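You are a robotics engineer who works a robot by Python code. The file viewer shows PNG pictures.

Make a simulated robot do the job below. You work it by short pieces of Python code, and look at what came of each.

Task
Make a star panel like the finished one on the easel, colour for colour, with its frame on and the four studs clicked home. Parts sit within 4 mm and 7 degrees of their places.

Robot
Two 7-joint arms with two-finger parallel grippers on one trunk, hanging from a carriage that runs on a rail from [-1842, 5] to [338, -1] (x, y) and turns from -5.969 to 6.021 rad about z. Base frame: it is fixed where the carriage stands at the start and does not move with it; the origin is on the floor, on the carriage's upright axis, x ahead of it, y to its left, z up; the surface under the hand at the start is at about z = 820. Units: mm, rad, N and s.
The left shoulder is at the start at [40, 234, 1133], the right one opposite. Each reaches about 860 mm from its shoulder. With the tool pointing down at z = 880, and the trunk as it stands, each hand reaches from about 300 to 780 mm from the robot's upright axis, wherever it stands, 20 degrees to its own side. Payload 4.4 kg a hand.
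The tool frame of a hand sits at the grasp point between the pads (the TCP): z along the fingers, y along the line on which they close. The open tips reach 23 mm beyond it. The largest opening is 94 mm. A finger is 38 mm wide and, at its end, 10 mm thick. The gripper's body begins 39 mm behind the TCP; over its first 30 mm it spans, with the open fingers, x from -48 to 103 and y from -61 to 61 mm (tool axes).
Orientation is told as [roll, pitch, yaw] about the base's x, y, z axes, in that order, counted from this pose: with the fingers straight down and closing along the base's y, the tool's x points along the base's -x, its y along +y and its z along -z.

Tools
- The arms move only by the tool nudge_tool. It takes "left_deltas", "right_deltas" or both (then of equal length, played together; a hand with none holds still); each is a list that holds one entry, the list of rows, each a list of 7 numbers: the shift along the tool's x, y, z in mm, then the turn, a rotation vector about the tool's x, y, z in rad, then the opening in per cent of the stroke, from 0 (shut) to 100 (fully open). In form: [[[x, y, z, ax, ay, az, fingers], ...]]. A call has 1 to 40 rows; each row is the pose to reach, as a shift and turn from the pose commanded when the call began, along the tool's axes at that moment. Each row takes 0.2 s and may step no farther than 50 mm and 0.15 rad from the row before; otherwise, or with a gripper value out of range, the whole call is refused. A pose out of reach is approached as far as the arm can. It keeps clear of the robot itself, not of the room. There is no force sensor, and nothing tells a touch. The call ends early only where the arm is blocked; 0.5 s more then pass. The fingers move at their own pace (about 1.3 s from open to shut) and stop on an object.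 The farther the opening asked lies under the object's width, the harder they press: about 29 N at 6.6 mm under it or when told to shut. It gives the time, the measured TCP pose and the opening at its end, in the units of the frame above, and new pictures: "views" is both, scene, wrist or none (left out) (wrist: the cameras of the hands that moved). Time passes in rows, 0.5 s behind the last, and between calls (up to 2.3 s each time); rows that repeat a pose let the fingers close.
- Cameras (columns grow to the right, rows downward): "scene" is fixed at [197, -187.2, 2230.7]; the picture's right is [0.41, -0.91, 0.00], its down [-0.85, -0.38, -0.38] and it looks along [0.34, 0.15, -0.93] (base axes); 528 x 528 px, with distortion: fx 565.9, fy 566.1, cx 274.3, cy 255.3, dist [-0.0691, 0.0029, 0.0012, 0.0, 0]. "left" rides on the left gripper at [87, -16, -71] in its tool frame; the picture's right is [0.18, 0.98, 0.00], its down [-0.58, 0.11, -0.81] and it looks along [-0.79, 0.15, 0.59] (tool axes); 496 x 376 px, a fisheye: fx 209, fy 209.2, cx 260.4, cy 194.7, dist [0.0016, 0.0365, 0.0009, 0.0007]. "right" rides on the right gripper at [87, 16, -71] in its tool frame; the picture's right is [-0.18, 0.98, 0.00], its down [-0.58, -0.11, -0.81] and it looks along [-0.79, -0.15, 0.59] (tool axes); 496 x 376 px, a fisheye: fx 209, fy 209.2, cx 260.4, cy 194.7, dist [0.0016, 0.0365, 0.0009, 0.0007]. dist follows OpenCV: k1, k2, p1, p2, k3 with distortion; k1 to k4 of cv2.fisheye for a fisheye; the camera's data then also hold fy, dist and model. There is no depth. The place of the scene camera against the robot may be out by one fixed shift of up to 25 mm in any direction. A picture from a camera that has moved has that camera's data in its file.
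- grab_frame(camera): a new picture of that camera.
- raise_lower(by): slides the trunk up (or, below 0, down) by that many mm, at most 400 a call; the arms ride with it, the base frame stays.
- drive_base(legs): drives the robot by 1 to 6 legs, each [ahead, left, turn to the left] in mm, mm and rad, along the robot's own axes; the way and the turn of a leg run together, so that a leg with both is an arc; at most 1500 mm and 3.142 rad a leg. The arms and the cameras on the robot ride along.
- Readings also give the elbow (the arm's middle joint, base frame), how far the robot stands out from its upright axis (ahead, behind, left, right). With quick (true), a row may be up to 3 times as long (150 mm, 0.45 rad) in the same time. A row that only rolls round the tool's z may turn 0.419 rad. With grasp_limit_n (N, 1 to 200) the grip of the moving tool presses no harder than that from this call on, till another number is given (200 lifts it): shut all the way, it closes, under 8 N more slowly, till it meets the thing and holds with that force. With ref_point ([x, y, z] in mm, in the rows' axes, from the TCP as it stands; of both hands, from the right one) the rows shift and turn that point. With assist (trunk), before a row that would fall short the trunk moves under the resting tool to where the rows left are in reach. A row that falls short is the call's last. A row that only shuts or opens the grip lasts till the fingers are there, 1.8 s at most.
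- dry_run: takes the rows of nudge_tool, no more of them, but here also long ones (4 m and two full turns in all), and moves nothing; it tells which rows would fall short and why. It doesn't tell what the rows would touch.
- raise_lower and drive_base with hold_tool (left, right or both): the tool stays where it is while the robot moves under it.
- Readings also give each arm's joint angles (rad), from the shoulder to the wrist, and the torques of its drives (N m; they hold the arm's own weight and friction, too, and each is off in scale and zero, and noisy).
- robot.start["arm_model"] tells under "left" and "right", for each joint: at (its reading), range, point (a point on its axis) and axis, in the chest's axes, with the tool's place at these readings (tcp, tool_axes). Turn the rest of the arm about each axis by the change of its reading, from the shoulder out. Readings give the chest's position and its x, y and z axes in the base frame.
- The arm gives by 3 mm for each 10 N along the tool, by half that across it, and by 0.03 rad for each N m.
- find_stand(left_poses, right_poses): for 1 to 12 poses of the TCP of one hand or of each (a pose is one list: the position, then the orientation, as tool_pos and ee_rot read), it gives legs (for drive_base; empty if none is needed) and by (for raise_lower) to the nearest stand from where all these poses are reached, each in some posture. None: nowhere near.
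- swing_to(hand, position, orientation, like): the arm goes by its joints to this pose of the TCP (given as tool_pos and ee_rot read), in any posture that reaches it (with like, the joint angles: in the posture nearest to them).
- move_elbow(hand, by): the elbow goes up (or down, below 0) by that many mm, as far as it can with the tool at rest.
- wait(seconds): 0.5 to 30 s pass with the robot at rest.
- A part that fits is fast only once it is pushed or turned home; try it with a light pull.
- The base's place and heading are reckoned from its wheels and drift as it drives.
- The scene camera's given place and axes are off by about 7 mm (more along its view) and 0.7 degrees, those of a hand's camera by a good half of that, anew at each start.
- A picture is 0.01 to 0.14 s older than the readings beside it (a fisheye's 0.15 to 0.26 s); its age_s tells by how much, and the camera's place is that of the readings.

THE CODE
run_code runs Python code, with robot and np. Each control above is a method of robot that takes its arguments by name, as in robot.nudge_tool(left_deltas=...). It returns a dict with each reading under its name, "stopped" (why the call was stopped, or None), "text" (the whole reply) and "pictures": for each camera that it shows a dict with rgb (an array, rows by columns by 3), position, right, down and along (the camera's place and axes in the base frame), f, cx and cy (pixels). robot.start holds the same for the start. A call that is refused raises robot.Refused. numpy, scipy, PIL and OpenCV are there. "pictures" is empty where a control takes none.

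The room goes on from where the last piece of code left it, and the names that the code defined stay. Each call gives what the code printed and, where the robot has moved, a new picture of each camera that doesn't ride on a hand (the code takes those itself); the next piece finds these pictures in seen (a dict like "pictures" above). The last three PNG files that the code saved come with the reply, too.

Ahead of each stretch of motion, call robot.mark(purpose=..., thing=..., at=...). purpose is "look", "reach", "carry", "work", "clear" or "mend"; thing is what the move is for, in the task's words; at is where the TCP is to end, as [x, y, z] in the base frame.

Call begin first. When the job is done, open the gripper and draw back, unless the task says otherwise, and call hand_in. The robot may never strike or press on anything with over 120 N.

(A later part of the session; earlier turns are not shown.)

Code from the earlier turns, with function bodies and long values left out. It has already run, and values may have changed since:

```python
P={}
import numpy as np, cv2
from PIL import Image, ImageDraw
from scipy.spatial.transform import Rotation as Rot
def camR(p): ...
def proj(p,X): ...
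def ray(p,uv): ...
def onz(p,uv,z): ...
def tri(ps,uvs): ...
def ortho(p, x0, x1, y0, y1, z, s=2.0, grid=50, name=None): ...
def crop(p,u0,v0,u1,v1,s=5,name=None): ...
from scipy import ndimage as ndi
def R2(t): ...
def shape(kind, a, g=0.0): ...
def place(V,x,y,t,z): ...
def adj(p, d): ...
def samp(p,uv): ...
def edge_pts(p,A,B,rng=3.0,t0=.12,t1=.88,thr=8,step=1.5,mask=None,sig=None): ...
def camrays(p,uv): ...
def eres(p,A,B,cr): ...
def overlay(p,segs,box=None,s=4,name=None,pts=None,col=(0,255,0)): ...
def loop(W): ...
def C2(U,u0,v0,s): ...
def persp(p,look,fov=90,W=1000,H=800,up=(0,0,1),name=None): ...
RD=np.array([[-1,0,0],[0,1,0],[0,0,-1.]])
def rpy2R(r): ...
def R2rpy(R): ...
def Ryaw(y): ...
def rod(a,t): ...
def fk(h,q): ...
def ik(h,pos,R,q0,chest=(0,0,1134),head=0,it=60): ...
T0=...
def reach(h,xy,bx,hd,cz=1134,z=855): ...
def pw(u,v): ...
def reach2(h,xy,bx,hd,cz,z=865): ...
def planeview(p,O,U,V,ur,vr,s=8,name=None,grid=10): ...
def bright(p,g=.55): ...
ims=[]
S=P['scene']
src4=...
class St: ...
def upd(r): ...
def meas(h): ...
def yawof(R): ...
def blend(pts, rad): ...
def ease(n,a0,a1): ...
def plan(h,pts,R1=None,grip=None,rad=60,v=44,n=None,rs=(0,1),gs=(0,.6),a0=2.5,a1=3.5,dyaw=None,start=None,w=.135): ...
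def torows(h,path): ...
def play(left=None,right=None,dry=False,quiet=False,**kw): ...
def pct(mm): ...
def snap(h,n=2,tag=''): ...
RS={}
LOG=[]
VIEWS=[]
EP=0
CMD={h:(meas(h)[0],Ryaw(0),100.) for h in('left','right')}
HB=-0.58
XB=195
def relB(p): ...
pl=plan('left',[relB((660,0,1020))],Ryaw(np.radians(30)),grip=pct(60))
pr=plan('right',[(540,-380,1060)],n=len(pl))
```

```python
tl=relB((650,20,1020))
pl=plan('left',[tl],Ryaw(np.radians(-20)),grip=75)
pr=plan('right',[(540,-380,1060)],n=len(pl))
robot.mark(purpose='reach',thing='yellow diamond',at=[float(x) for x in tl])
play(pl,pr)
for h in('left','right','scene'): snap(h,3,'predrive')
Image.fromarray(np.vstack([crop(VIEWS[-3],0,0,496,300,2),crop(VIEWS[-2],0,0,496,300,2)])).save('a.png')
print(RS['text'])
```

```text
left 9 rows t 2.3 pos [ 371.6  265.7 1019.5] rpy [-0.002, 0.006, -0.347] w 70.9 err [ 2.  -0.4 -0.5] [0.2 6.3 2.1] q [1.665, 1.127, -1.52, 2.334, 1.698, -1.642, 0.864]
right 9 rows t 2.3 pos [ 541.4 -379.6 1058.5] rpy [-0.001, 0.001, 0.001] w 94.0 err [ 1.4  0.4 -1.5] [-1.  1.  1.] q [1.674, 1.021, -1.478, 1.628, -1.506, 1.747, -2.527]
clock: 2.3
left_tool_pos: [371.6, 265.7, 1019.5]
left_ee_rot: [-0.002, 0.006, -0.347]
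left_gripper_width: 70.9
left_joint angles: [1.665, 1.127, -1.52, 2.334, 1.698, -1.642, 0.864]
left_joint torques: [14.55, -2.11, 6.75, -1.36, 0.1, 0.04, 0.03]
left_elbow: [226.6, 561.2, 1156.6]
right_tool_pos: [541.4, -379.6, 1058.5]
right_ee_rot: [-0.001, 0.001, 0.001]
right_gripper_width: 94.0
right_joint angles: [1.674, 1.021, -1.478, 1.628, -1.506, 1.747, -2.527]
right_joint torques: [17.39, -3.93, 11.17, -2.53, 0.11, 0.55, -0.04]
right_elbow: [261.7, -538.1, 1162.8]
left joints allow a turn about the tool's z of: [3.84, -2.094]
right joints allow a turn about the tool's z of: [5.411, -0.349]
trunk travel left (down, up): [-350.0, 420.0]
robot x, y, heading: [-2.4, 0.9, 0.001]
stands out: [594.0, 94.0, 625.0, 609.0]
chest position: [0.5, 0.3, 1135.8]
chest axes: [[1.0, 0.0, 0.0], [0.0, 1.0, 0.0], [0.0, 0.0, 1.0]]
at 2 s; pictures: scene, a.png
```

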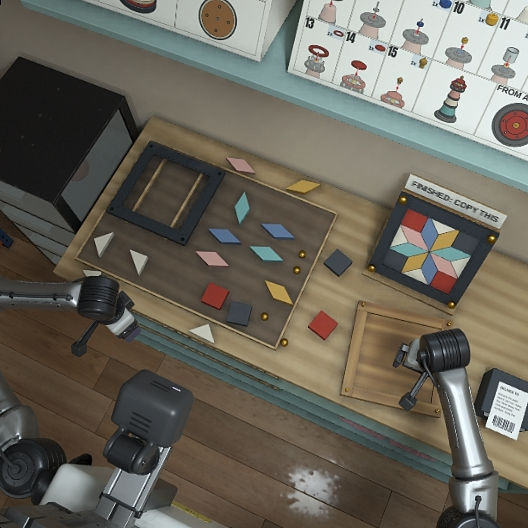

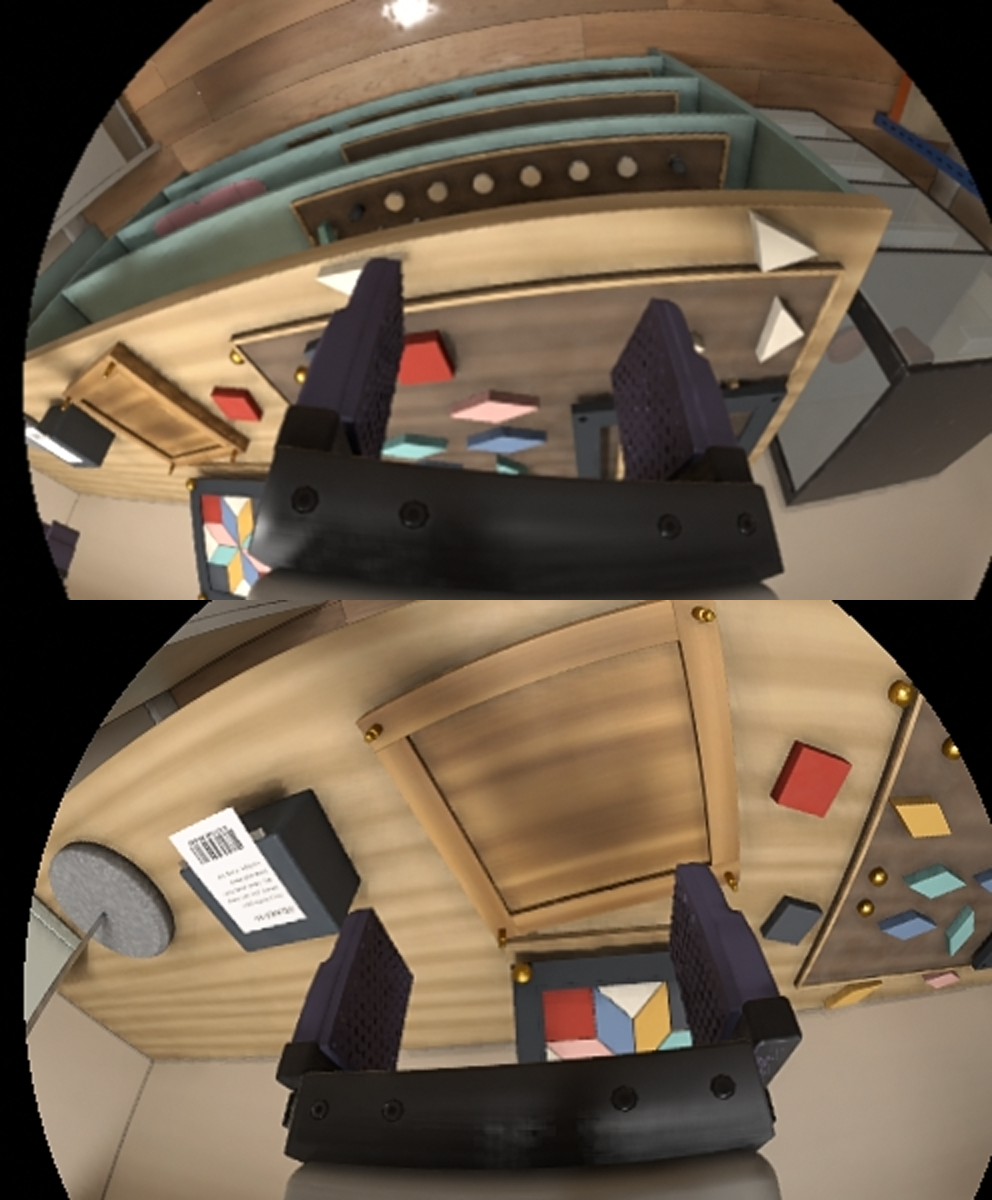

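```python
persp(bright(VIEWS[4],.8),(1,-1.4,-0.2),100,name='a.png')
persp(bright(VIEWS[3],.8),(1,-2.0,-0.1),80,name='b.png')
```

```text
at 2 s; pictures: a.png, b.png
```

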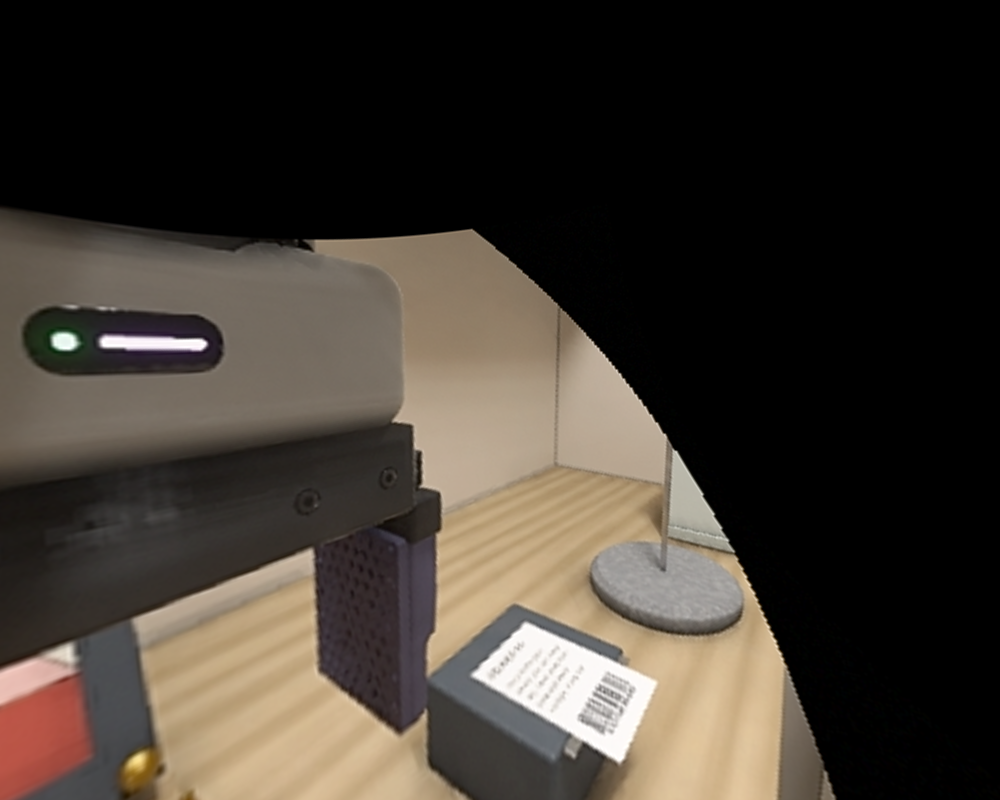

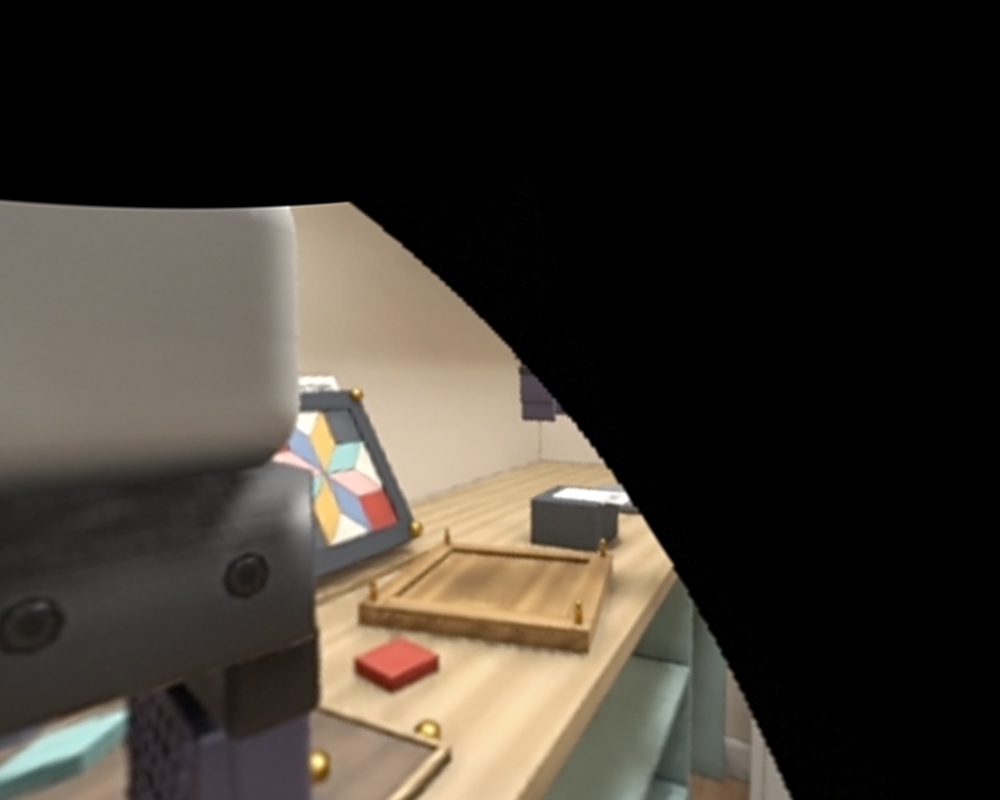

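```python
src5=r'''
def drive(legs,**kw):
    global EP
    b0=np.array(RS['robot x, y, heading']); old={h:meas(h) for h in CMD}
    r=robot.drive_base(legs=legs,**kw); upd(r); EP+=1
    b1=np.array(RS['robot x, y, heading']); Rz=rod([0,0,1],b1[2]-b0[2])
    for h in CMD:
        p,R,g=CMD[h]; CMD[h]=(Rz@(p-np.r_[b0[:2],0])+np.r_[b1[:2],0],Rz@R,g)
        print(h,'err',(meas(h)[0]-CMD[h][0]).round(1),(Rot.from_matrix(meas(h)[1]@CMD[h][1].T).as_rotvec()*1e3).round(1))
    print(r['text']); return r
'''
open('lib5.py','w').write(src5); exec(src5)
robot.mark(purpose='reach',thing='yellow diamond',at=[650,20,1020])
drive([[200*np.cos(.29),200*np.sin(.29),-0.58]])
for h in('left','right','scene'): snap(h,3,'B')
Image.fromarray(np.vstack([crop(VIEWS[-3],0,0,496,300,2),crop(VIEWS[-2],0,0,496,300,2)])).save('a.png')
```

```text
left err [-3.6  2.  -0.3] [3.  6.  2.1]
right err [-3.5  3.  -2.7] [ 0.3 -1.4  0. ]
clock: 4.4
left_tool_pos: [652.4, 21.0, 1019.7]
left_ee_rot: [-0.003, 0.006, -0.924]
left_gripper_width: 70.9
left_joint angles: [1.665, 1.127, -1.52, 2.332, 1.7, -1.644, 0.864]
left_joint torques: [14.47, -1.64, 7.17, -0.76, -0.01, 0.12, -0.03]
left_elbow: [689.5, 345.0, 1158.4]
right_tool_pos: [442.8, -612.4, 1057.3]
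right_ee_rot: [0.001, -0.001, -0.577]
right_gripper_width: 94.0
right_joint angles: [1.674, 1.023, -1.478, 1.628, -1.506, 1.747, -2.527]
right_joint torques: [17.25, -4.5, 11.12, -2.17, 0.16, 0.43, 0.02]
right_elbow: [121.5, -594.7, 1161.0]
trunk travel left (down, up): [-353.0, 417.0]
robot x, y, heading: [199.5, -0.3, -0.576]
stands out: [593.0, 94.0, 625.0, 610.0]
chest position: [197.0, -0.7, 1135.6]
chest axes: [[0.8379, -0.5459, -0.0005], [0.5459, 0.8379, -0.0001], [0.0005, -0.0002, 1.0]]
at 4 s; pictures: scene, a.png
```

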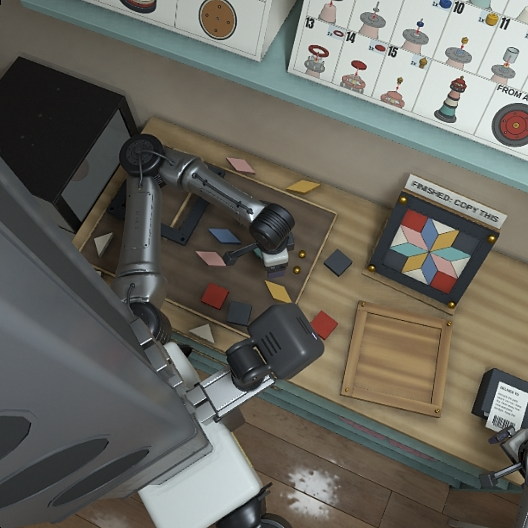

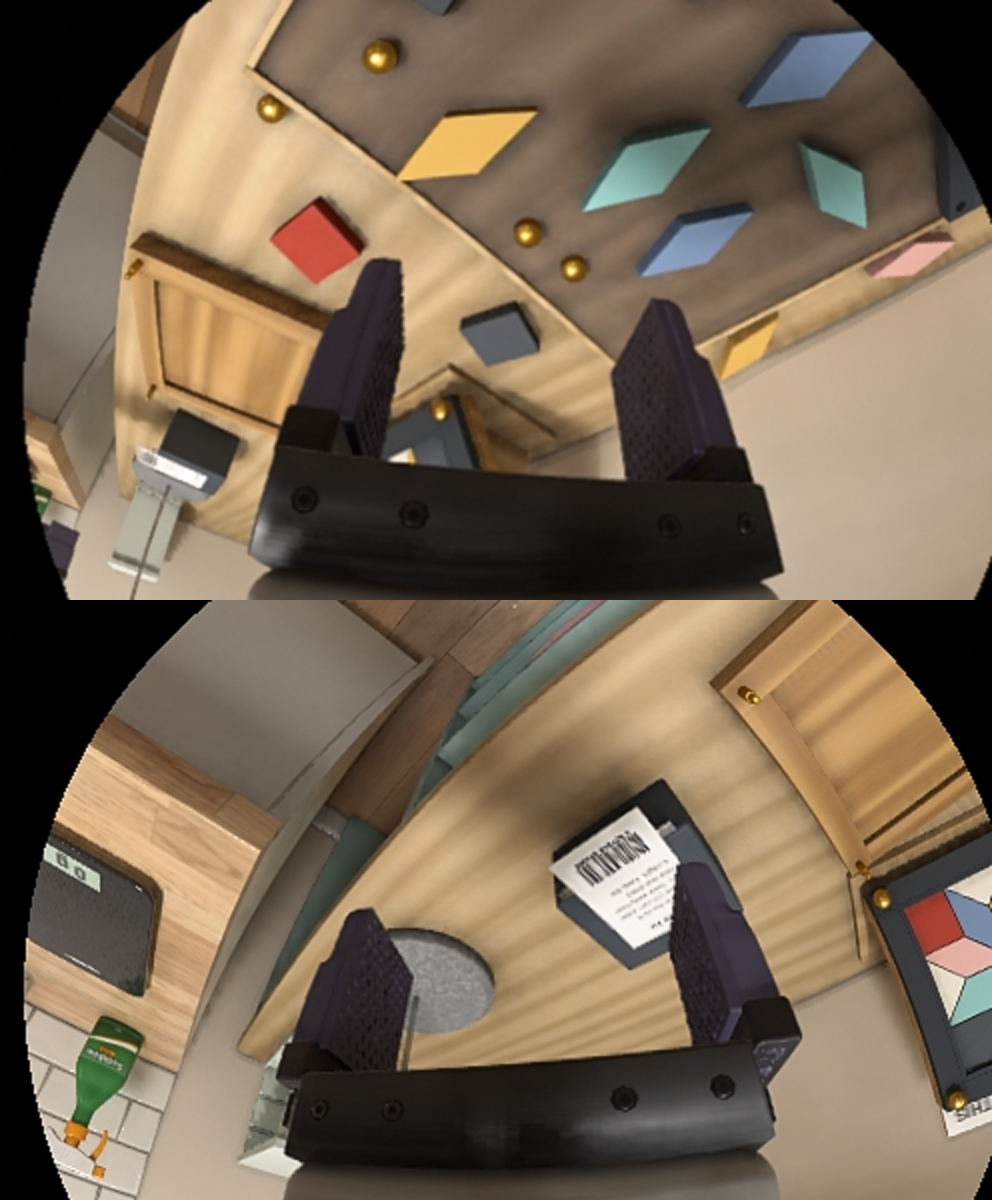

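```python
Rz=rod([0,0,1],-0.5774)
CMD['left']=(Rz@LOG[0][0]['left'][0]+[197,-.7,0],Rz@LOG[0][0]['left'][1],75.)
CMD['right']=(Rz@LOG[0][0]['right'][0]+[197,-.7,0],Rz@LOG[0][0]['right'][1],100.)
src6=r'''
import scipy.sparse as sp, scipy.sparse.linalg as spl
def rv2R(v):
    t=np.sqrt(v[0]*v[0]+v[1]*v[1]+v[2]*v[2])
    return np.eye(3) if t<1e-12 else rod(np.asarray(v)/t,t)
def setp(n,v,sig=None,mean=None):
    PAR[n]=np.array(v,float).ravel().copy()
    if sig is not None: PRI[n]=(np.array(PAR[n] if mean is None else mean,float).ravel().copy(),np.broadcast_to(np.array(sig,float),PAR[n].shape).copy())
def camInTool(h):
    t,R=MNT[h]; m=PAR['m_'+h]; return t+m[:3],R@rv2R(m[3:])
def toolpose(v):
    t,R=v['T']; d=PAR['v%d'%v['id']]; e=PAR['e%d'%v['ep']]
    t=t+d[:3]; R=rv2R(d[3:])@R; Re=rod([0,0,1],e[2]); c=np.array([200.,0,0])
    return Re@(t-c)+c+[e[0],e[1],e[3]],Re@R
def campose(v):
    if v['hand']=='scene':
        m=PAR['m_scene']; return v['position']+m[:3],v['T'][1]@rv2R(m[3:])
    t,R=toolpose(v); tc,Rc=camInTool(v['hand']); return t+R@tc,R@Rc
def cam(v):
    t,R=campose(v); q=dict(v); q['position']=t; q['right'],q['down'],q['along']=R.T; return q
def reg(v):
    Rc=Rot.from_matrix(camR(v).T).as_matrix(); v['fl']=v['rgb'].astype(np.float32)
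    if v['hand']=='scene': v['T']=(v['position'],Rc); return v
    tc,Rm=MNT[v['hand']]; R=Rc@Rm.T; v['T']=(v['position']-R@tc,R)
    setp('v%d'%v['id'],np.zeros(6),VSIG); setp('w%d'%v['id'],[v['w']],.2)
    if 'e%d'%v['ep'] not in PAR: setp('e%d'%v['ep'],np.zeros(4),[4,4,.008,.3])
    return v
def vdeps(v): return ['m_'+v['hand'],'b_'+v['hand']]+([] if v['hand']=='scene' else ['v%d'%v['id'],'e%d'%v['ep']])
KI={'sq':0,'di':1,'tr':2}
_SH={k:shape(k,1.) for k in KI}
def tshape(k): return _SH[k]*PAR['size'][KI[k]]
class Tile:
    # pose x,y,theta on a support (index in PAR['zs']: 0 table, 1 tray, 2 panel floor)
    def __init__(s,name,kind,pose,sup): s.name,s.kind,s.sup=name,kind,sup; setp(name,pose,[30,30,.5]); s.deps=[name,'size','zs']; OBJ[name]=s
    def verts(s,v=None):
        x,y,t=PAR[s.name]; z=PAR['zs'][s.sup]; V=tshape(s.kind)
        return place(V,x,y,t,z+PAR['size'][3]),place(V,x,y,t,z)
    def edges(s,v):
        T,B=s.verts(v); return np.r_[np.stack([T,np.roll(T,-1,0)],1),np.stack([B,np.roll(B,-1,0)],1)]
    def solids(s,v): return [s.verts(v)]
    def cand(s,v,q):
        T,B=s.verts(v); n=len(T); out=[]; c=T.mean(0)
        for i in range(n):
            m=(T[i]+T[(i+1)%n])/2; e=T[(i+1)%n]-T[i]; up=T[i]-B[i]; nn=np.cross(e,up)
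            front=nn@(q['position']-m)>0
            u=proj(q,np.array([m,m-up,m+e*.01])); d=u[2]-u[0]; d/=np.linalg.norm(d); wd=abs(d[0]*(u[1]-u[0])[1]-d[1]*(u[1]-u[0])[0])
            ins=m+(c-m)*.05
            if not front: out.append((i,ins,1.))
            elif wd>2.6: out.append((i,ins,1.)); out.append((i+n,m-up*.95,1.8))
            elif wd<.4: out.append((i,ins,1.5))
        return out
class Held(Tile):
    # pose in the tool: x,y,theta,z of top (tool z), tilt about x, tilt about y. tile frame: x = -tool x, y = tool y, z = -tool z
    def __init__(s,name,kind,pose,hand,sig=(10,.3,.02,3,.01,.02)): s.name,s.kind,s.hand=name,kind,hand; setp(name,pose,sig); s.deps=[name,'size']; OBJ[name]=s
    def local(s):
        x,y,t,z,ax,ay=PAR[s.name]; V=tshape(s.kind); Rt=rv2R([ax,ay,0])
        f=lambda h:(place(V,0,0,t,h)@Rt.T+[x,y,-z])@RD
        return f(0),f(-PAR['size'][3])
    def verts(s,v):
        t,R=toolpose(v) if isinstance(v,dict) else v
        return tuple(W@R.T+t for W in s.local())
class Fingers:
    def __init__(s,h): s.name='F'+h; s.hand=h; s.deps=['fing']; OBJ[s.name]=s
    def edges(s,v):
        hw,zt,dw=PAR['fing']; w=PAR['w%d'%v['id']][0]/2+dw; E=[]
        for y in(-w,w): E+=[[[-hw,y,zt],[hw,y,zt]],[[-hw,y,zt],[-hw,y,-14]],[[hw,y,zt],[hw,y,-20]]]
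        t,R=toolpose(v); return np.array(E)@R.T+t
    def cand(s,v,q):
        E=s.edges(v); t,R=toolpose(v); out=[]; cy=camInTool(s.hand)[0][1]; w=v['w']/2
        for k,sg in((0,-1),(3,1)):
            if (w-sg*cy)>6:
                out+=[(k,E[k].mean(0)-R[:,2],1.),(k+1,E[k+1].mean(0)+R[:,0],1.)]
            else:
                out+=[(k+2,E[k+2].mean(0)+R[:,1]*sg,1.5)]
        return out
    def solids(s,v): return []
def box(x0,x1,y0,y1,z0,z1):
    V=np.array([[x1,y1],[x0,y1],[x0,y0],[x1,y0]],float); return np.c_[V,[z1]*4],np.c_[V,[z0]*4]
def handsolids(t,R,w,m=1.5):
    w=w/2; L=[box(-19-m,19+m,w-m,w+11+m,-30,23+m),box(-19-m,19+m,-w-11-m,-w+m,-30,23+m),box(-22,23,w-m,w+17,-42,0),box(-22,23,-w-17,-w+m,-42,0),box(-40,34,-60,60,-110,-37)]
    return [(T@R.T+t,B@R.T+t) for T,B in L]
def hidden(o,X,solids,eps=.3):
    hid=np.zeros(len(X),bool); D=X-o
    for T,B in solids:
        up=T[0]-B[0]; up=up/np.linalg.norm(up); N=np.cross(np.roll(T,-1,0)-T,up); N/=np.linalg.norm(N,axis=1)[:,None]
        if N[0]@(T.mean(0)-T[0])>0: N=-N
        d=np.r_[(N*T).sum(1),up@T[0],-up@B[0]]-eps; N=np.r_[N,[up],[-up]]
        den=D@N.T; num=d-N@o
        with np.errstate(all='ignore'): tt=num/den
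        t0=np.where(den<0,tt,0).max(1); t1=np.where(den>0,tt,1).min(1)
        hid|=(np.maximum(t0,0)<np.minimum(t1,1))
    return hid
def medge(q,A,B,ins,rng,sol,thr=5,t0=.1,t1=.9,step=1.5):
    ab=proj(q,np.array([A,(A+B)/2,B])); L=np.linalg.norm(np.diff(ab,axis=0),axis=1).sum()
    if L<7: return None
    e=min(.3,3./L); t0=max(t0,e); t1=min(t1,1-e)
    n=int(np.clip(L*(t1-t0)/step,4,50)); X=A+(B-A)*np.linspace(t0,t1,n)[:,None]
    u=proj(q,X); T=proj(q,X+(B-A)*1e-3)-u; T/=np.linalg.norm(T,axis=1)[:,None]; N=np.c_[-T[:,1],T[:,0]]
    if (proj(q,ins)-proj(q,(A+B)/2))@N[n//2]>0: N=-N
    H,W=q['rgb'].shape[:2]; ok=(u[:,0]>5)&(u[:,0]<W-6)&(u[:,1]>5)&(u[:,1]<H-6)&((X-q['position'])@q['along']>0)
    if q['model']=='fisheye': ok&=np.hypot(u[:,0]-q['cx'],u[:,1]-q['cy'])<241
    if sol:
        hd=hidden(q['position'],X,sol); ok&=~ndi.binary_dilation(hd,iterations=1)
    if ok.sum()<4: return None
    u,T,N=u[ok],T[ok],N[ok]; n=len(u); s=np.arange(-rng-3,rng+3.01,.25)
    pr=sum(samp(q,u[:,None]+N[:,None]*s[None,:,None]+T[:,None]*k) for k in(-1,-.5,0,.5,1))/5
    G=ndi.gaussian_filter1d(pr,1.6,axis=1,order=1)*4
    i0=np.searchsorted(s,-rng-.01); cin=pr[:,max(i0-4,0):i0+2].mean(1) if rng>=1.9 else pr[:,np.searchsorted(s,-3.):np.searchsorted(s,-1.7)].mean(1)
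    g=np.linalg.norm(G,axis=2); away=np.einsum('nsc,nsc->ns',G,pr-cin[:,None])>0
    w=np.exp(-.5*(s/rng)**2)*(abs(s)<=rng); pts=[]; pol=[]
    for i in range(n):
        gi=g[i]; pk=np.where((gi[1:-1]>gi[:-2])&(gi[1:-1]>=gi[2:]))[0]+1
        sc=gi[pk]*w[pk]*away[i,pk]*(gi[pk]>thr)
        if not len(pk) or sc.max()<=0: continue
        j=pk[np.argmax(sc>=.55*sc.max())]
        o=.5*(gi[j-1]-gi[j+1])/(gi[j-1]-2*gi[j]+gi[j+1]); pts.append(u[i]+N[i]*(s[j]+o*.25)); pol.append(N[i]*np.sign(G[i,j].sum()))
    if len(pts)<max(4,.4*n): return None
    pts=np.array(pts); cr=camrays(q,pts); k=len(cr); best=None
    for i,j in rs_.integers(0,k,(25,2)):
        if abs(i-j)<max(1,k//4): continue
        nn=np.cross(cr[i],cr[j]); nn/=np.linalg.norm(nn); inl=abs(cr@nn)*q['f']<.45
        if best is None or inl.sum()>best.sum(): best=inl
    if best is None or best.sum()<max(4,.5*k): return None
    for _ in range(2):
        U,Sg,Vt=np.linalg.svd(cr[best],full_matrices=False); nn=Vt[2]; best=abs(cr@nn)*q['f']<.5
    if best.sum()<4: return None
    c=cr[best]; m=c.mean(0); m/=np.linalg.norm(m); sd=(c@Vt[1]).std(); rms=(c@nn).std()*q['f']
    r2=np.array([m-Vt[1]*sd,m+Vt[1]*sd]); r2-=np.outer(r2@nn,nn); r2/=np.linalg.norm(r2,axis=1)[:,None]
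    pm=pts[best].mean(0); br=np.diff(camrays(q,np.array([pm,pm+np.array(pol)[best].mean(0)*.1])),axis=0)[0]*10*q['f']
    return dict(r=r2,sig=np.sqrt(.12**2+max(rms,.15)**2*4/best.sum()),br=br,pts=pts[best])
rs_=np.random.default_rng(0)
def measure(v,names,rng=2.,occl=None,thr=5):
    q=cam(v); sol=[]
    for h,((t,R),w) in v['tools'].items():
        if h==v['hand']: own=handsolids(*toolpose(v),w)
        else:
            sol+=handsolids(t,R,w,6)
        if v['hand']=='scene': sol+=[tuple(W@R.T+t for W in box(-60,115,-75,75,-220,-30))]
    if v['hand']=='scene': own=[]
    osol={n:OBJ[n].solids(v) for n in set(names)|set(occl or [])}
    for n in names:
        o=OBJ[n]; E=o.edges(v); out=[]
        so=sol+([] if isinstance(o,Fingers) else own)+[x for k,L in osol.items() if k!=n or getattr(o,'selfocc',0) for x in L]
        for i,ins,ws in o.cand(v,q):
            m=medge(q,E[i,0],E[i,1],ins,rng,so,thr)
            if m: m['i']=i; m['sig']*=ws; out.append(m)
        if out: MEAS[v['id'],n]=dict(e=out,i=np.array([m['i'] for m in out]),r=np.array([m['r'] for m in out]),sig=np.array([m['sig'] for m in out]),br=np.array([m['br'] for m in out]))
        else: MEAS.pop((v['id'],n),None)
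def resid(key,cp=None,E=None):
    v=VIEWS[key[0]]; M=MEAS[key]; t,R=cp or campose(v); E=((OBJ[key[1]].edges(v) if E is None else E)[M['i']]-t)@R
    a,b=E[:,0],E[:,1]; n=np.stack([a[:,1]*b[:,2]-a[:,2]*b[:,1],a[:,2]*b[:,0]-a[:,0]*b[:,2],a[:,0]*b[:,1]-a[:,1]*b[:,0]],1); n/=np.sqrt((n*n).sum(1))[:,None]
    r=np.einsum('ekc,ec->ek',M['r'],n)*v['f']+(PAR['b_'+v['hand']][0]*(M['br']*n).sum(1))[:,None]
    return (r/M['sig'][:,None]).ravel()
def kdeps(key):
    v=VIEWS[key[0]]; o=OBJ[key[1]]; return vdeps(v)+o.deps+(['w%d'%v['id']] if isinstance(o,Fingers) else [])
def solve(keys=None,free=None,fix=(),it=4,c=2.5,verb=False):
    keys=[k for k in (MEAS if keys is None else keys) if k in MEAS]
    names=sorted({d for k in keys for d in kdeps(k) if (free is None or d in free) and d not in fix})
    off={}; N=0
    for n in names: off[n]=N; N+=len(PAR[n])
    keys=[k for k in keys if any(d in off for d in kdeps(k))]
    for _ in range(it):
        H=np.zeros((N,N)); g=np.zeros(N); allr=[]
        for k in keys:
            v=VIEWS[k[0]]; o=OBJ[k[1]]; cp=campose(v); E=o.edges(v); r=resid(k,cp,E); w=1/(1+(r/c)**2); J=[];ix=[]; allr.append(r)
            vd=vdeps(v); att=isinstance(o,(Held,Fingers)) or getattr(o,'att',0)
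            for d in kdeps(k):
                if d not in off or (att and d in vd[2:]): continue
                for j in range(len(PAR[d])):
                    PAR[d][j]+=1e-5; J.append(((resid(k,None,E) if d in vd else resid(k,cp))-r)/1e-5); PAR[d][j]-=1e-5; ix.append(off[d]+j)
            if not J: continue
            J=np.array(J); H[np.ix_(ix,ix)]+=(J*w)@J.T; g[ix]+=(J*w)@r
        for n in names:
            mu,sg=PRI[n]; i=off[n]+np.arange(len(mu)); H[i,i]+=1/sg**2; g[i]+=(PAR[n]-mu)/sg**2
        dx=-np.linalg.solve(H,g)
        for n in names: PAR[n]+=dx[off[n]:off[n]+len(PAR[n])]
    C=np.sqrt(np.diag(np.linalg.inv(H)))
    for n in names: SD[n]=C[off[n]:off[n]+len(PAR[n])]
    r=np.concatenate([resid(k) for k in keys])
    if verb: print('n',len(r),'median|r|',np.median(abs(r)).round(2),'>3:',(abs(r)>3).mean().round(3))
def show(v,names=None,box_=None,s=3,name=None,g=.8,pts=True,extra=()):
    names=names or [k[1] for k in MEAS if k[0]==v['id']]; q=cam(v); segs=list(extra); P_=[]
    for n in names:
        E=OBJ[n].edges(v); segs+=[tuple(E[i]) for i,_,_ in OBJ[n].cand(v,q)]
        if (v['id'],n) in MEAS: P_+=[m['pts'] for m in MEAS[v['id'],n]['e']]
    return overlay(bright(q,g),segs,box_,s,name,np.concatenate(P_) if P_ and pts else None)
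def pp(*ns):
    for n in ns: print(n,np.round(PAR[n],4),'+-',np.round(SD.get(n,0),4))
'''
open('lib6.py','w').write(src6); exec(src6)
np.set_printoptions(suppress=True,linewidth=200)
PAR={};PRI={};OBJ={};MEAS={};SD={};MNT={}; VSIG=[.3,.3,.3,.0012,.0012,.0012]
for h in('left','right'):
    L=[(v['tool'][1].T@(v['position']-v['tool'][0]),v['tool'][1].T@camR(v).T) for v in VIEWS if v['hand']==h]
    print([l[0].round(2) for l in L])
    MNT[h]=(np.mean([l[0] for l in L],0),Rot.from_matrix([l[1] for l in L]).mean().as_matrix())
    setp('m_'+h,np.zeros(6),[3,3,3,.008,.008,.008]); setp('b_'+h,[0],.3); Fingers(h)
setp('m_scene',np.zeros(6),[15,15,15,.015,.015,.015]); setp('b_scene',[0],.3)
setp('e1',np.zeros(4),1e-4); setp('size',[55,55,55,12],[3,3,3,3]); setp('zs',[825,828,838],[10,10,10]); setp('fing',[18,23,0],[1,.3,.3])
for v in VIEWS: reg(v)
for k,(x,y,kind,t) in T0.items(): Tile(k,kind,[x,y,np.radians(t)],0 if k in('red1','grey1','pink2','yel2','tr1','tr4') else 1)
PAR['tr3'][2]=np.radians(90); PAR['m_scene'][0]=12
show(VIEWS[5],list(T0),(50,130,400,370),4,'a.png')
show(VIEWS[6],list(T0)+['Fleft'],(0,0,496,260),3,'b.png')
show(VIEWS[0],list(T0)+['Fleft'],(0,0,496,260),3,'c.png')
```

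```text
[array([ 87.36, -14.33, -70.18]), array([ 88.39, -15.68, -71.94]), array([ 86.43, -16.35, -71.73])]
[array([ 86.55,  17.52, -70.23]), array([ 87.95,  17.82, -72.43]), array([ 87.57,  15.57, -71.27])]
at 4 s; pictures: a.png, b.png, c.png
```

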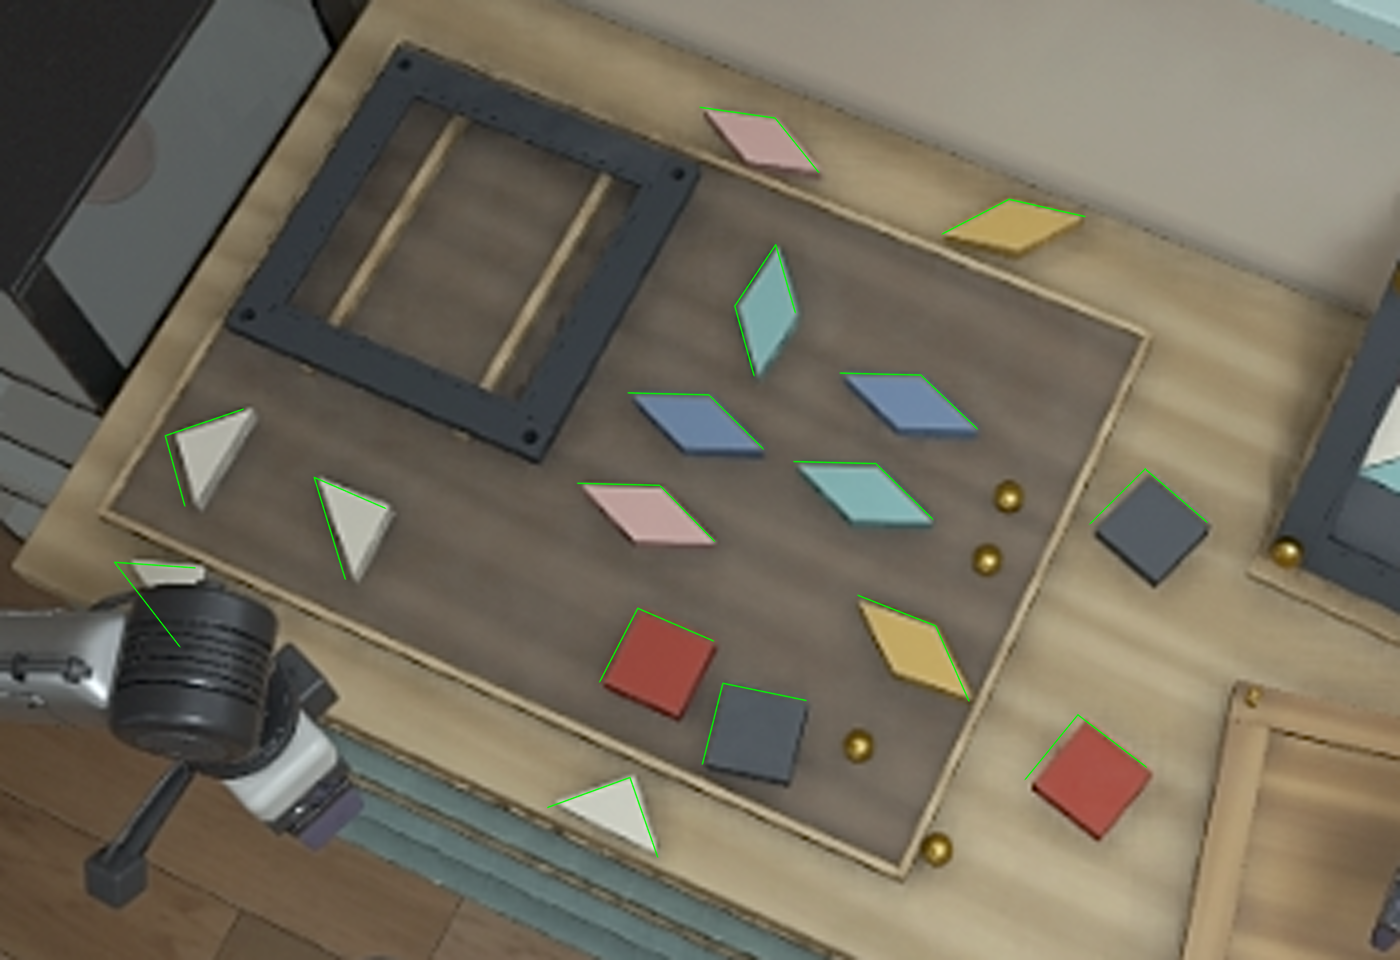

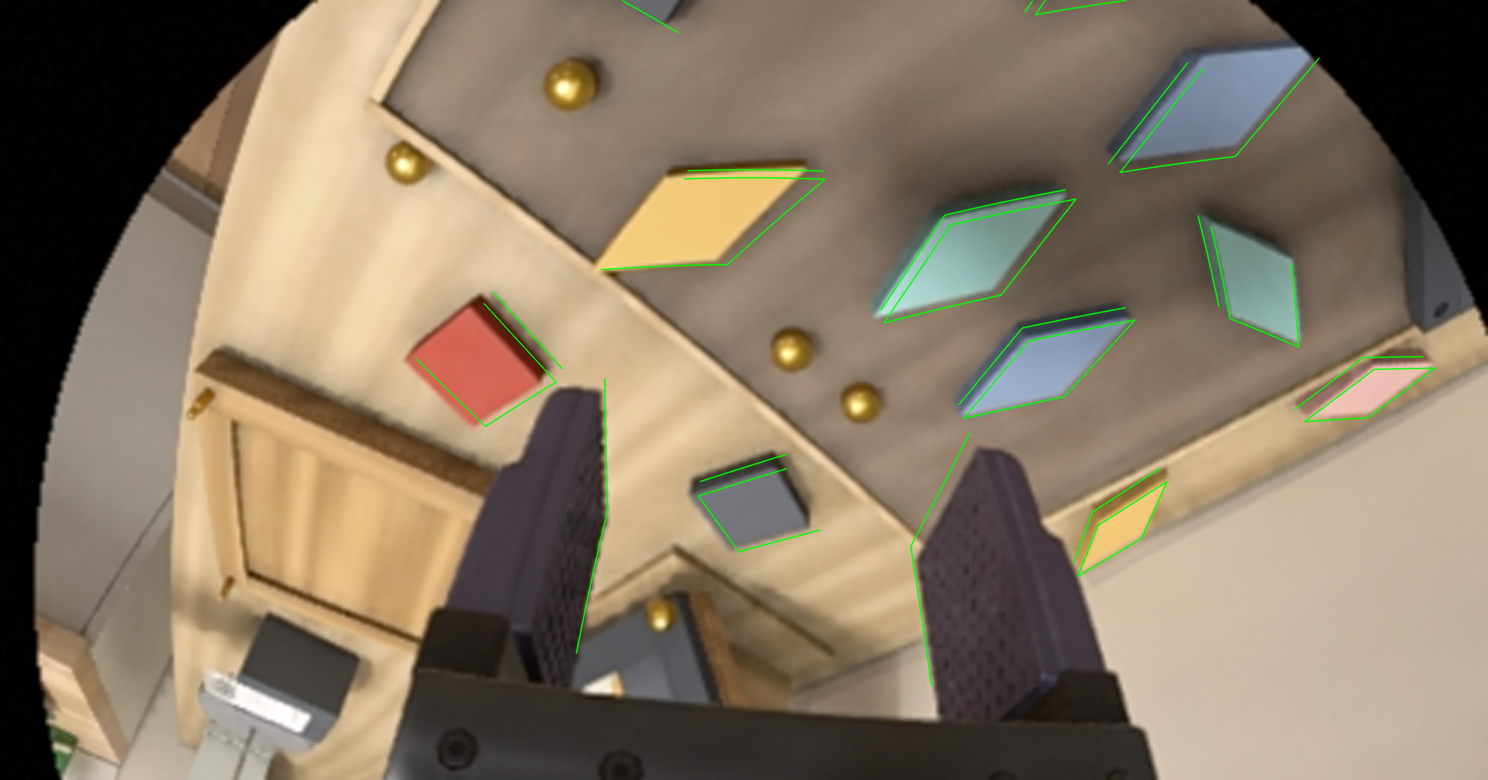

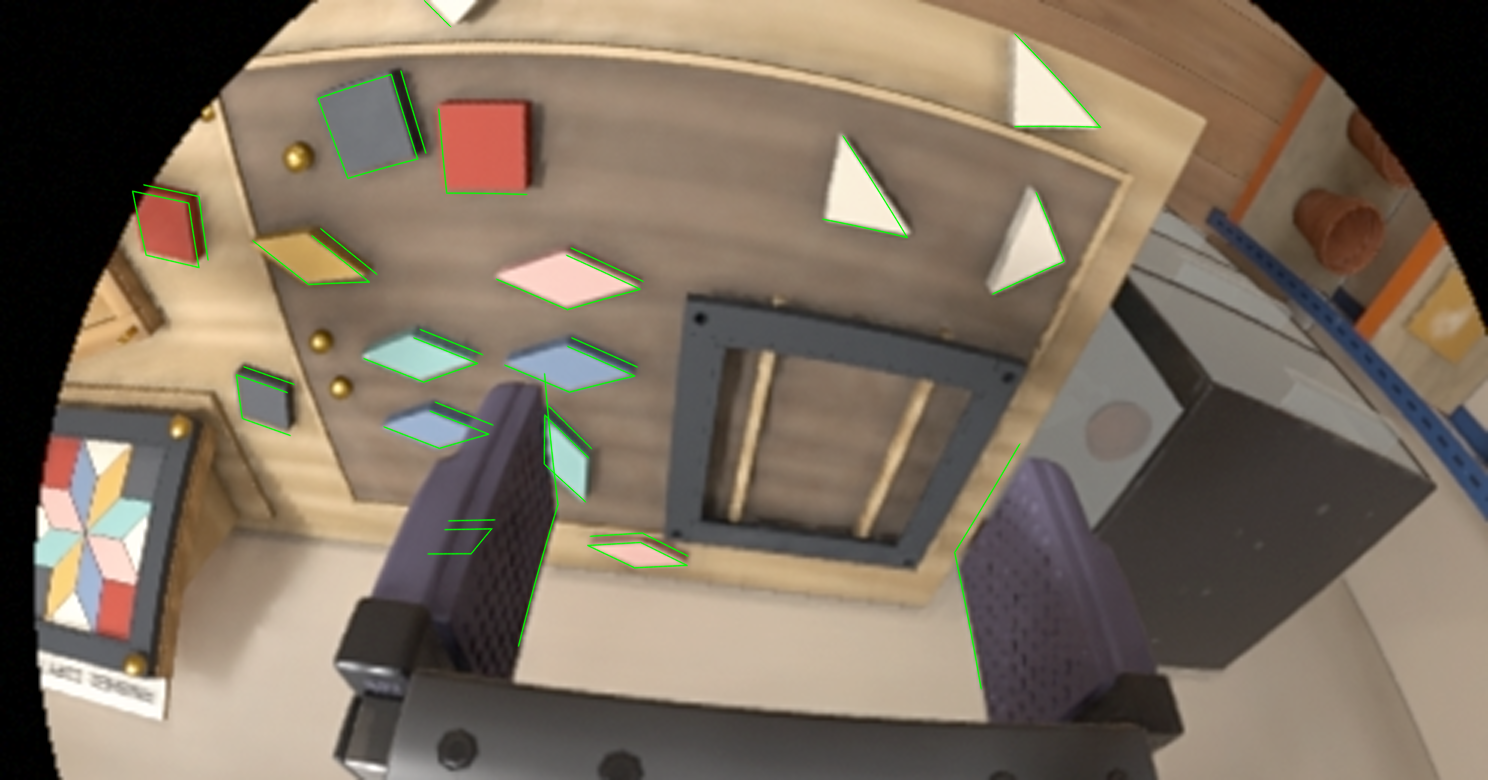

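```python
src6=src6.replace("elif wd<.4: out.append((i,ins,1.5))","else: out.append((i,ins,1.5 if wd<.4 else 3.))")
src7=r'''
SQ=shape('sq',2.)
def ringE(W): return np.stack([W,np.roll(W,-1,0)],1)
def pxw(q,m,m2,e):
    u=proj(q,np.array([m,m2,m+e*.001])); d=u[2]-u[0]; d/=np.linalg.norm(d); return abs(d[0]*(u[1]-u[0])[1]-d[1]*(u[1]-u[0])[0])
class Panel:
    selfocc=0
    def __init__(s,name,pose): s.name=name; setp(name,pose,[20,20,.3]); s.deps=[name,'pdim','zs']; OBJ[name]=s
    def edges(s,v):
        x,y,t=PAR[s.name]; Ho,Hi,zr=PAR['pdim']; zs=PAR['zs']
        return np.concatenate([ringE(place(SQ*H,x,y,t,z)) for H,z in((Ho,zs[2]+zr),(Hi,zs[2]+zr),(Hi,zs[2]),(Ho,zs[0]))])
    def solids(s,v):
        x,y,t=PAR[s.name]; Ho,Hi,zr=PAR['pdim']; zs=PAR['zs']; R=rod([0,0,1],t); L=[]
        for k in range(4):
            Rk=R@rod([0,0,1],k*np.pi/2); L.append(tuple(W@Rk.T+[x,y,0] for W in box(Hi,Ho,-Ho,Ho,zs[0],zs[2]+zr)))
        return L
    def cand(s,v,q):
        E=s.edges(v); out=[]; c=np.r_[PAR[s.name][:2],E[0,0,2]]
        for i in range(4):
            m=E[i].mean(0); n=(m-c)/np.linalg.norm(m-c); e=E[i,1]-E[i,0]; mi=E[i+4].mean(0)
            fo=n@(q['position']-m)>0; fi=n@(q['position']-mi)<0
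            if not fo: out.append((i,m-n,1.5))
            else:
                wd=pxw(q,m,E[i+12].mean(0),e); out.append((i,m-n,1. if wd>2.6 else 3.))
                if wd>3: out.append((i+12,E[i+12].mean(0)+[0,0,1],2.))
            if not fi: out.append((i+4,mi+n,2.))
            else:
                wd=pxw(q,mi,E[i+8].mean(0),e); out.append((i+4,mi+n,1. if wd>2.6 else 3.))
                if wd>2.6: out.append((i+8,E[i+8].mean(0)-n,1.5))
        return out
class Frame:
    def __init__(s,name,pose,sig=(20,20,.3,10,.002,.002),hand=None): s.name=name; setp(name,pose,sig); s.deps=[name,'fdim']; OBJ[name]=s; s.att=hand is not None
    def T(s,v):
        x,y,t,z,ax,ay=PAR[s.name]; R=rv2R([ax,ay,0])@rod([0,0,1],t); p=np.array([x,y,z])
        if s.att:
            tt,Rt=toolpose(v) if isinstance(v,dict) else v; return tt+Rt@RD@p,Rt@RD@R
        return p,R
    def edges(s,v):
        Ho,Hi,th=PAR['fdim']; p,R=s.T(v)
        return np.concatenate([ringE(place(SQ*H,0,0,0,z)) for H,z in((Ho,0),(Hi,0),(Ho,-th))])@R.T+p
    def solids(s,v):
        Ho,Hi,th=PAR['fdim']; p,R=s.T(v)
        return [tuple(W@(R@rod([0,0,1],k*np.pi/2)).T+p for W in box(Hi,Ho,-Ho,Ho,-th,0)) for k in range(4)]
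    def cand(s,v,q):
        E=s.edges(v); out=[]; c,R=s.T(v)
        for i in range(4):
            m=E[i].mean(0); n=(m-c)/np.linalg.norm(m-c); e=E[i,1]-E[i,0]; mi=E[i+4].mean(0)
            if n@(q['position']-m)<0: out.append((i,m-n,1.))
            else:
                wd=pxw(q,m,E[i+8].mean(0),e)
                if wd>3: out.append((i,m-n,2.))
                out.append((i+8,E[i+8].mean(0)+R[:,2],2. if wd>3 else 3.))
            if n@(q['position']-mi)>0: out.append((i+4,mi+n,1.))
            elif pxw(q,mi,mi-R[:,2]*4,e)>2: out.append((i+4,mi+n,3.))
        return out
'''
open('lib6.py','w').write(src6); open('lib7.py','w').write(src7); exec(src6); exec(src7)
for h in('left','right'): Fingers(h)
for k,(x,y,kind,t) in T0.items(): Tile(k,kind,PAR[k],0 if k in('red1','grey1','pink2','yel2','tr1','tr4') else 1)
VSIG=[1,1,1,.002,.002,.002]
for v in VIEWS:
    if v['hand']!='scene': PRI['v%d'%v['id']][1][:]=VSIG
setp('pdim',[126,96,6],[5,5,4]); Panel('pan',[608,-347,np.radians(11.4)])
setp('fdim',[126,93,8],[5,5,4]); Frame('frame0',[780,402,0,847,0,0])
PAR['m_left'][:3]=[2,-1,0]; PAR['m_right'][:3]=[2,2,0]
use={0:0,1:0,3:0,4:0,5:0,6:0,7:0,8:0}
def names_for(v): return (list(T0)+['frame0'] if v['id']!=8 else ['red1','grey1','yel2','pink2'])+['pan']+(['F'+v['hand']] if v['hand']!='scene' else [])
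for rng in(6,5,3.5,2.5,2,2):
    for i in use: measure(VIEWS[i],names_for(VIEWS[i]),rng)
    if rng==2: MEAS.pop((5,'tr4'),None)
    solve(it=3,c=rng*1.5,verb=True)
pp('m_left','m_right','m_scene','e0','size','zs','fing','pdim','fdim','pan','frame0','b_left','b_right','b_scene',*['v%d'%i for i in(0,1,3,4,6,7)])
show(VIEWS[6],None,(0,0,496,260),3,'a.png');show(VIEWS[4],None,(0,0,496,260),3,'b.png');show(VIEWS[3],None,(0,60,496,300),3,'c.png')
```

```text
n 740 median|r| 0.77 >3: 0.151
n 654 median|r| 0.65 >3: 0.101
n 726 median|r| 0.54 >3: 0.091
n 666 median|r| 0.53 >3: 0.062
n 670 median|r| 0.37 >3: 0.054
n 670 median|r| 0.33 >3: 0.051
m_left [-0.1647 -0.9387  3.575   0.0006  0.003  -0.0029] +- [0.9907 0.2214 0.6178 0.0014 0.0014 0.0008]
m_right [ 6.1359 -0.2249 -1.7781  0.0026 -0.0065 -0.0071] +- [0.9693 0.2388 0.5855 0.0017 0.0015 0.0007]
m_scene [14.9063  3.8297  7.7331 -0.0076 -0.0008 -0.0076] +- [3.6097 3.4908 2.2034 0.0025 0.0023 0.0018]
e0 [-3.5065 -0.4965  0.0012 -0.0763] +- [1.0153 1.3831 0.002  0.2881]
size [54.7871 54.8797 55.4756  6.3481] +- [0.1418 0.2243 0.3651 0.3876]
zs [826.722  834.717  837.0491] +- [0.9729 0.9838 3.7964]
fing [18.3652 22.995   0.2165] +- [0.8717 0.2967 0.2306]
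pdim [119.1553  97.4554   5.8479] +- [0.2375 0.2334 3.716 ]
fdim [122.3447  91.7415   0.2741] +- [0.3447 0.3089 0.6493]
pan [ 594.9699 -347.1796    0.1895] +- [1.1176 1.0369 0.0023]
frame0 [765.6205 397.5071   0.0002 850.0425  -0.0017   0.0009] +- [1.5036 1.4426 0.0026 1.0508 0.0016 0.0015]
b_left [-0.0661] +- [0.034]
b_right [-0.107] +- [0.0333]
b_scene [-0.2163] +- [0.0267]
v0 [-0.1107 -0.8677  0.449  -0.0013  0.0012 -0.0002] +- [0.6499 0.7054 0.6117 0.0011 0.0014 0.0012]
v1 [ 0.2214 -0.4272  0.6238 -0.0011  0.0005 -0.0001] +- [0.5903 0.6183 0.5317 0.0012 0.0015 0.0012]
v3 [-0.3966  0.9295 -0.9391  0.0014 -0.0014 -0.0004] +- [0.6677 0.6953 0.5939 0.0011 0.0015 0.0013]
v4 [ 0.0667  0.3346 -0.9809 -0.001  -0.0006  0.0007] +- [0.6976 0.7467 0.6169 0.0013 0.0015 0.0013]
v6 [ 0.1785 -0.0078 -0.4854  0.0006 -0.0009 -0.0007] +- [0.8309 0.8534 0.5346 0.0013 0.0013 0.0017]
v7 [ 0.1535  0.062   1.193   0.0013 -0.0023  0.    ] +- [0.8502 0.8671 0.8596 0.0019 0.0018 0.0018]
at 4 s; pictures: a.png, b.png, c.png
```

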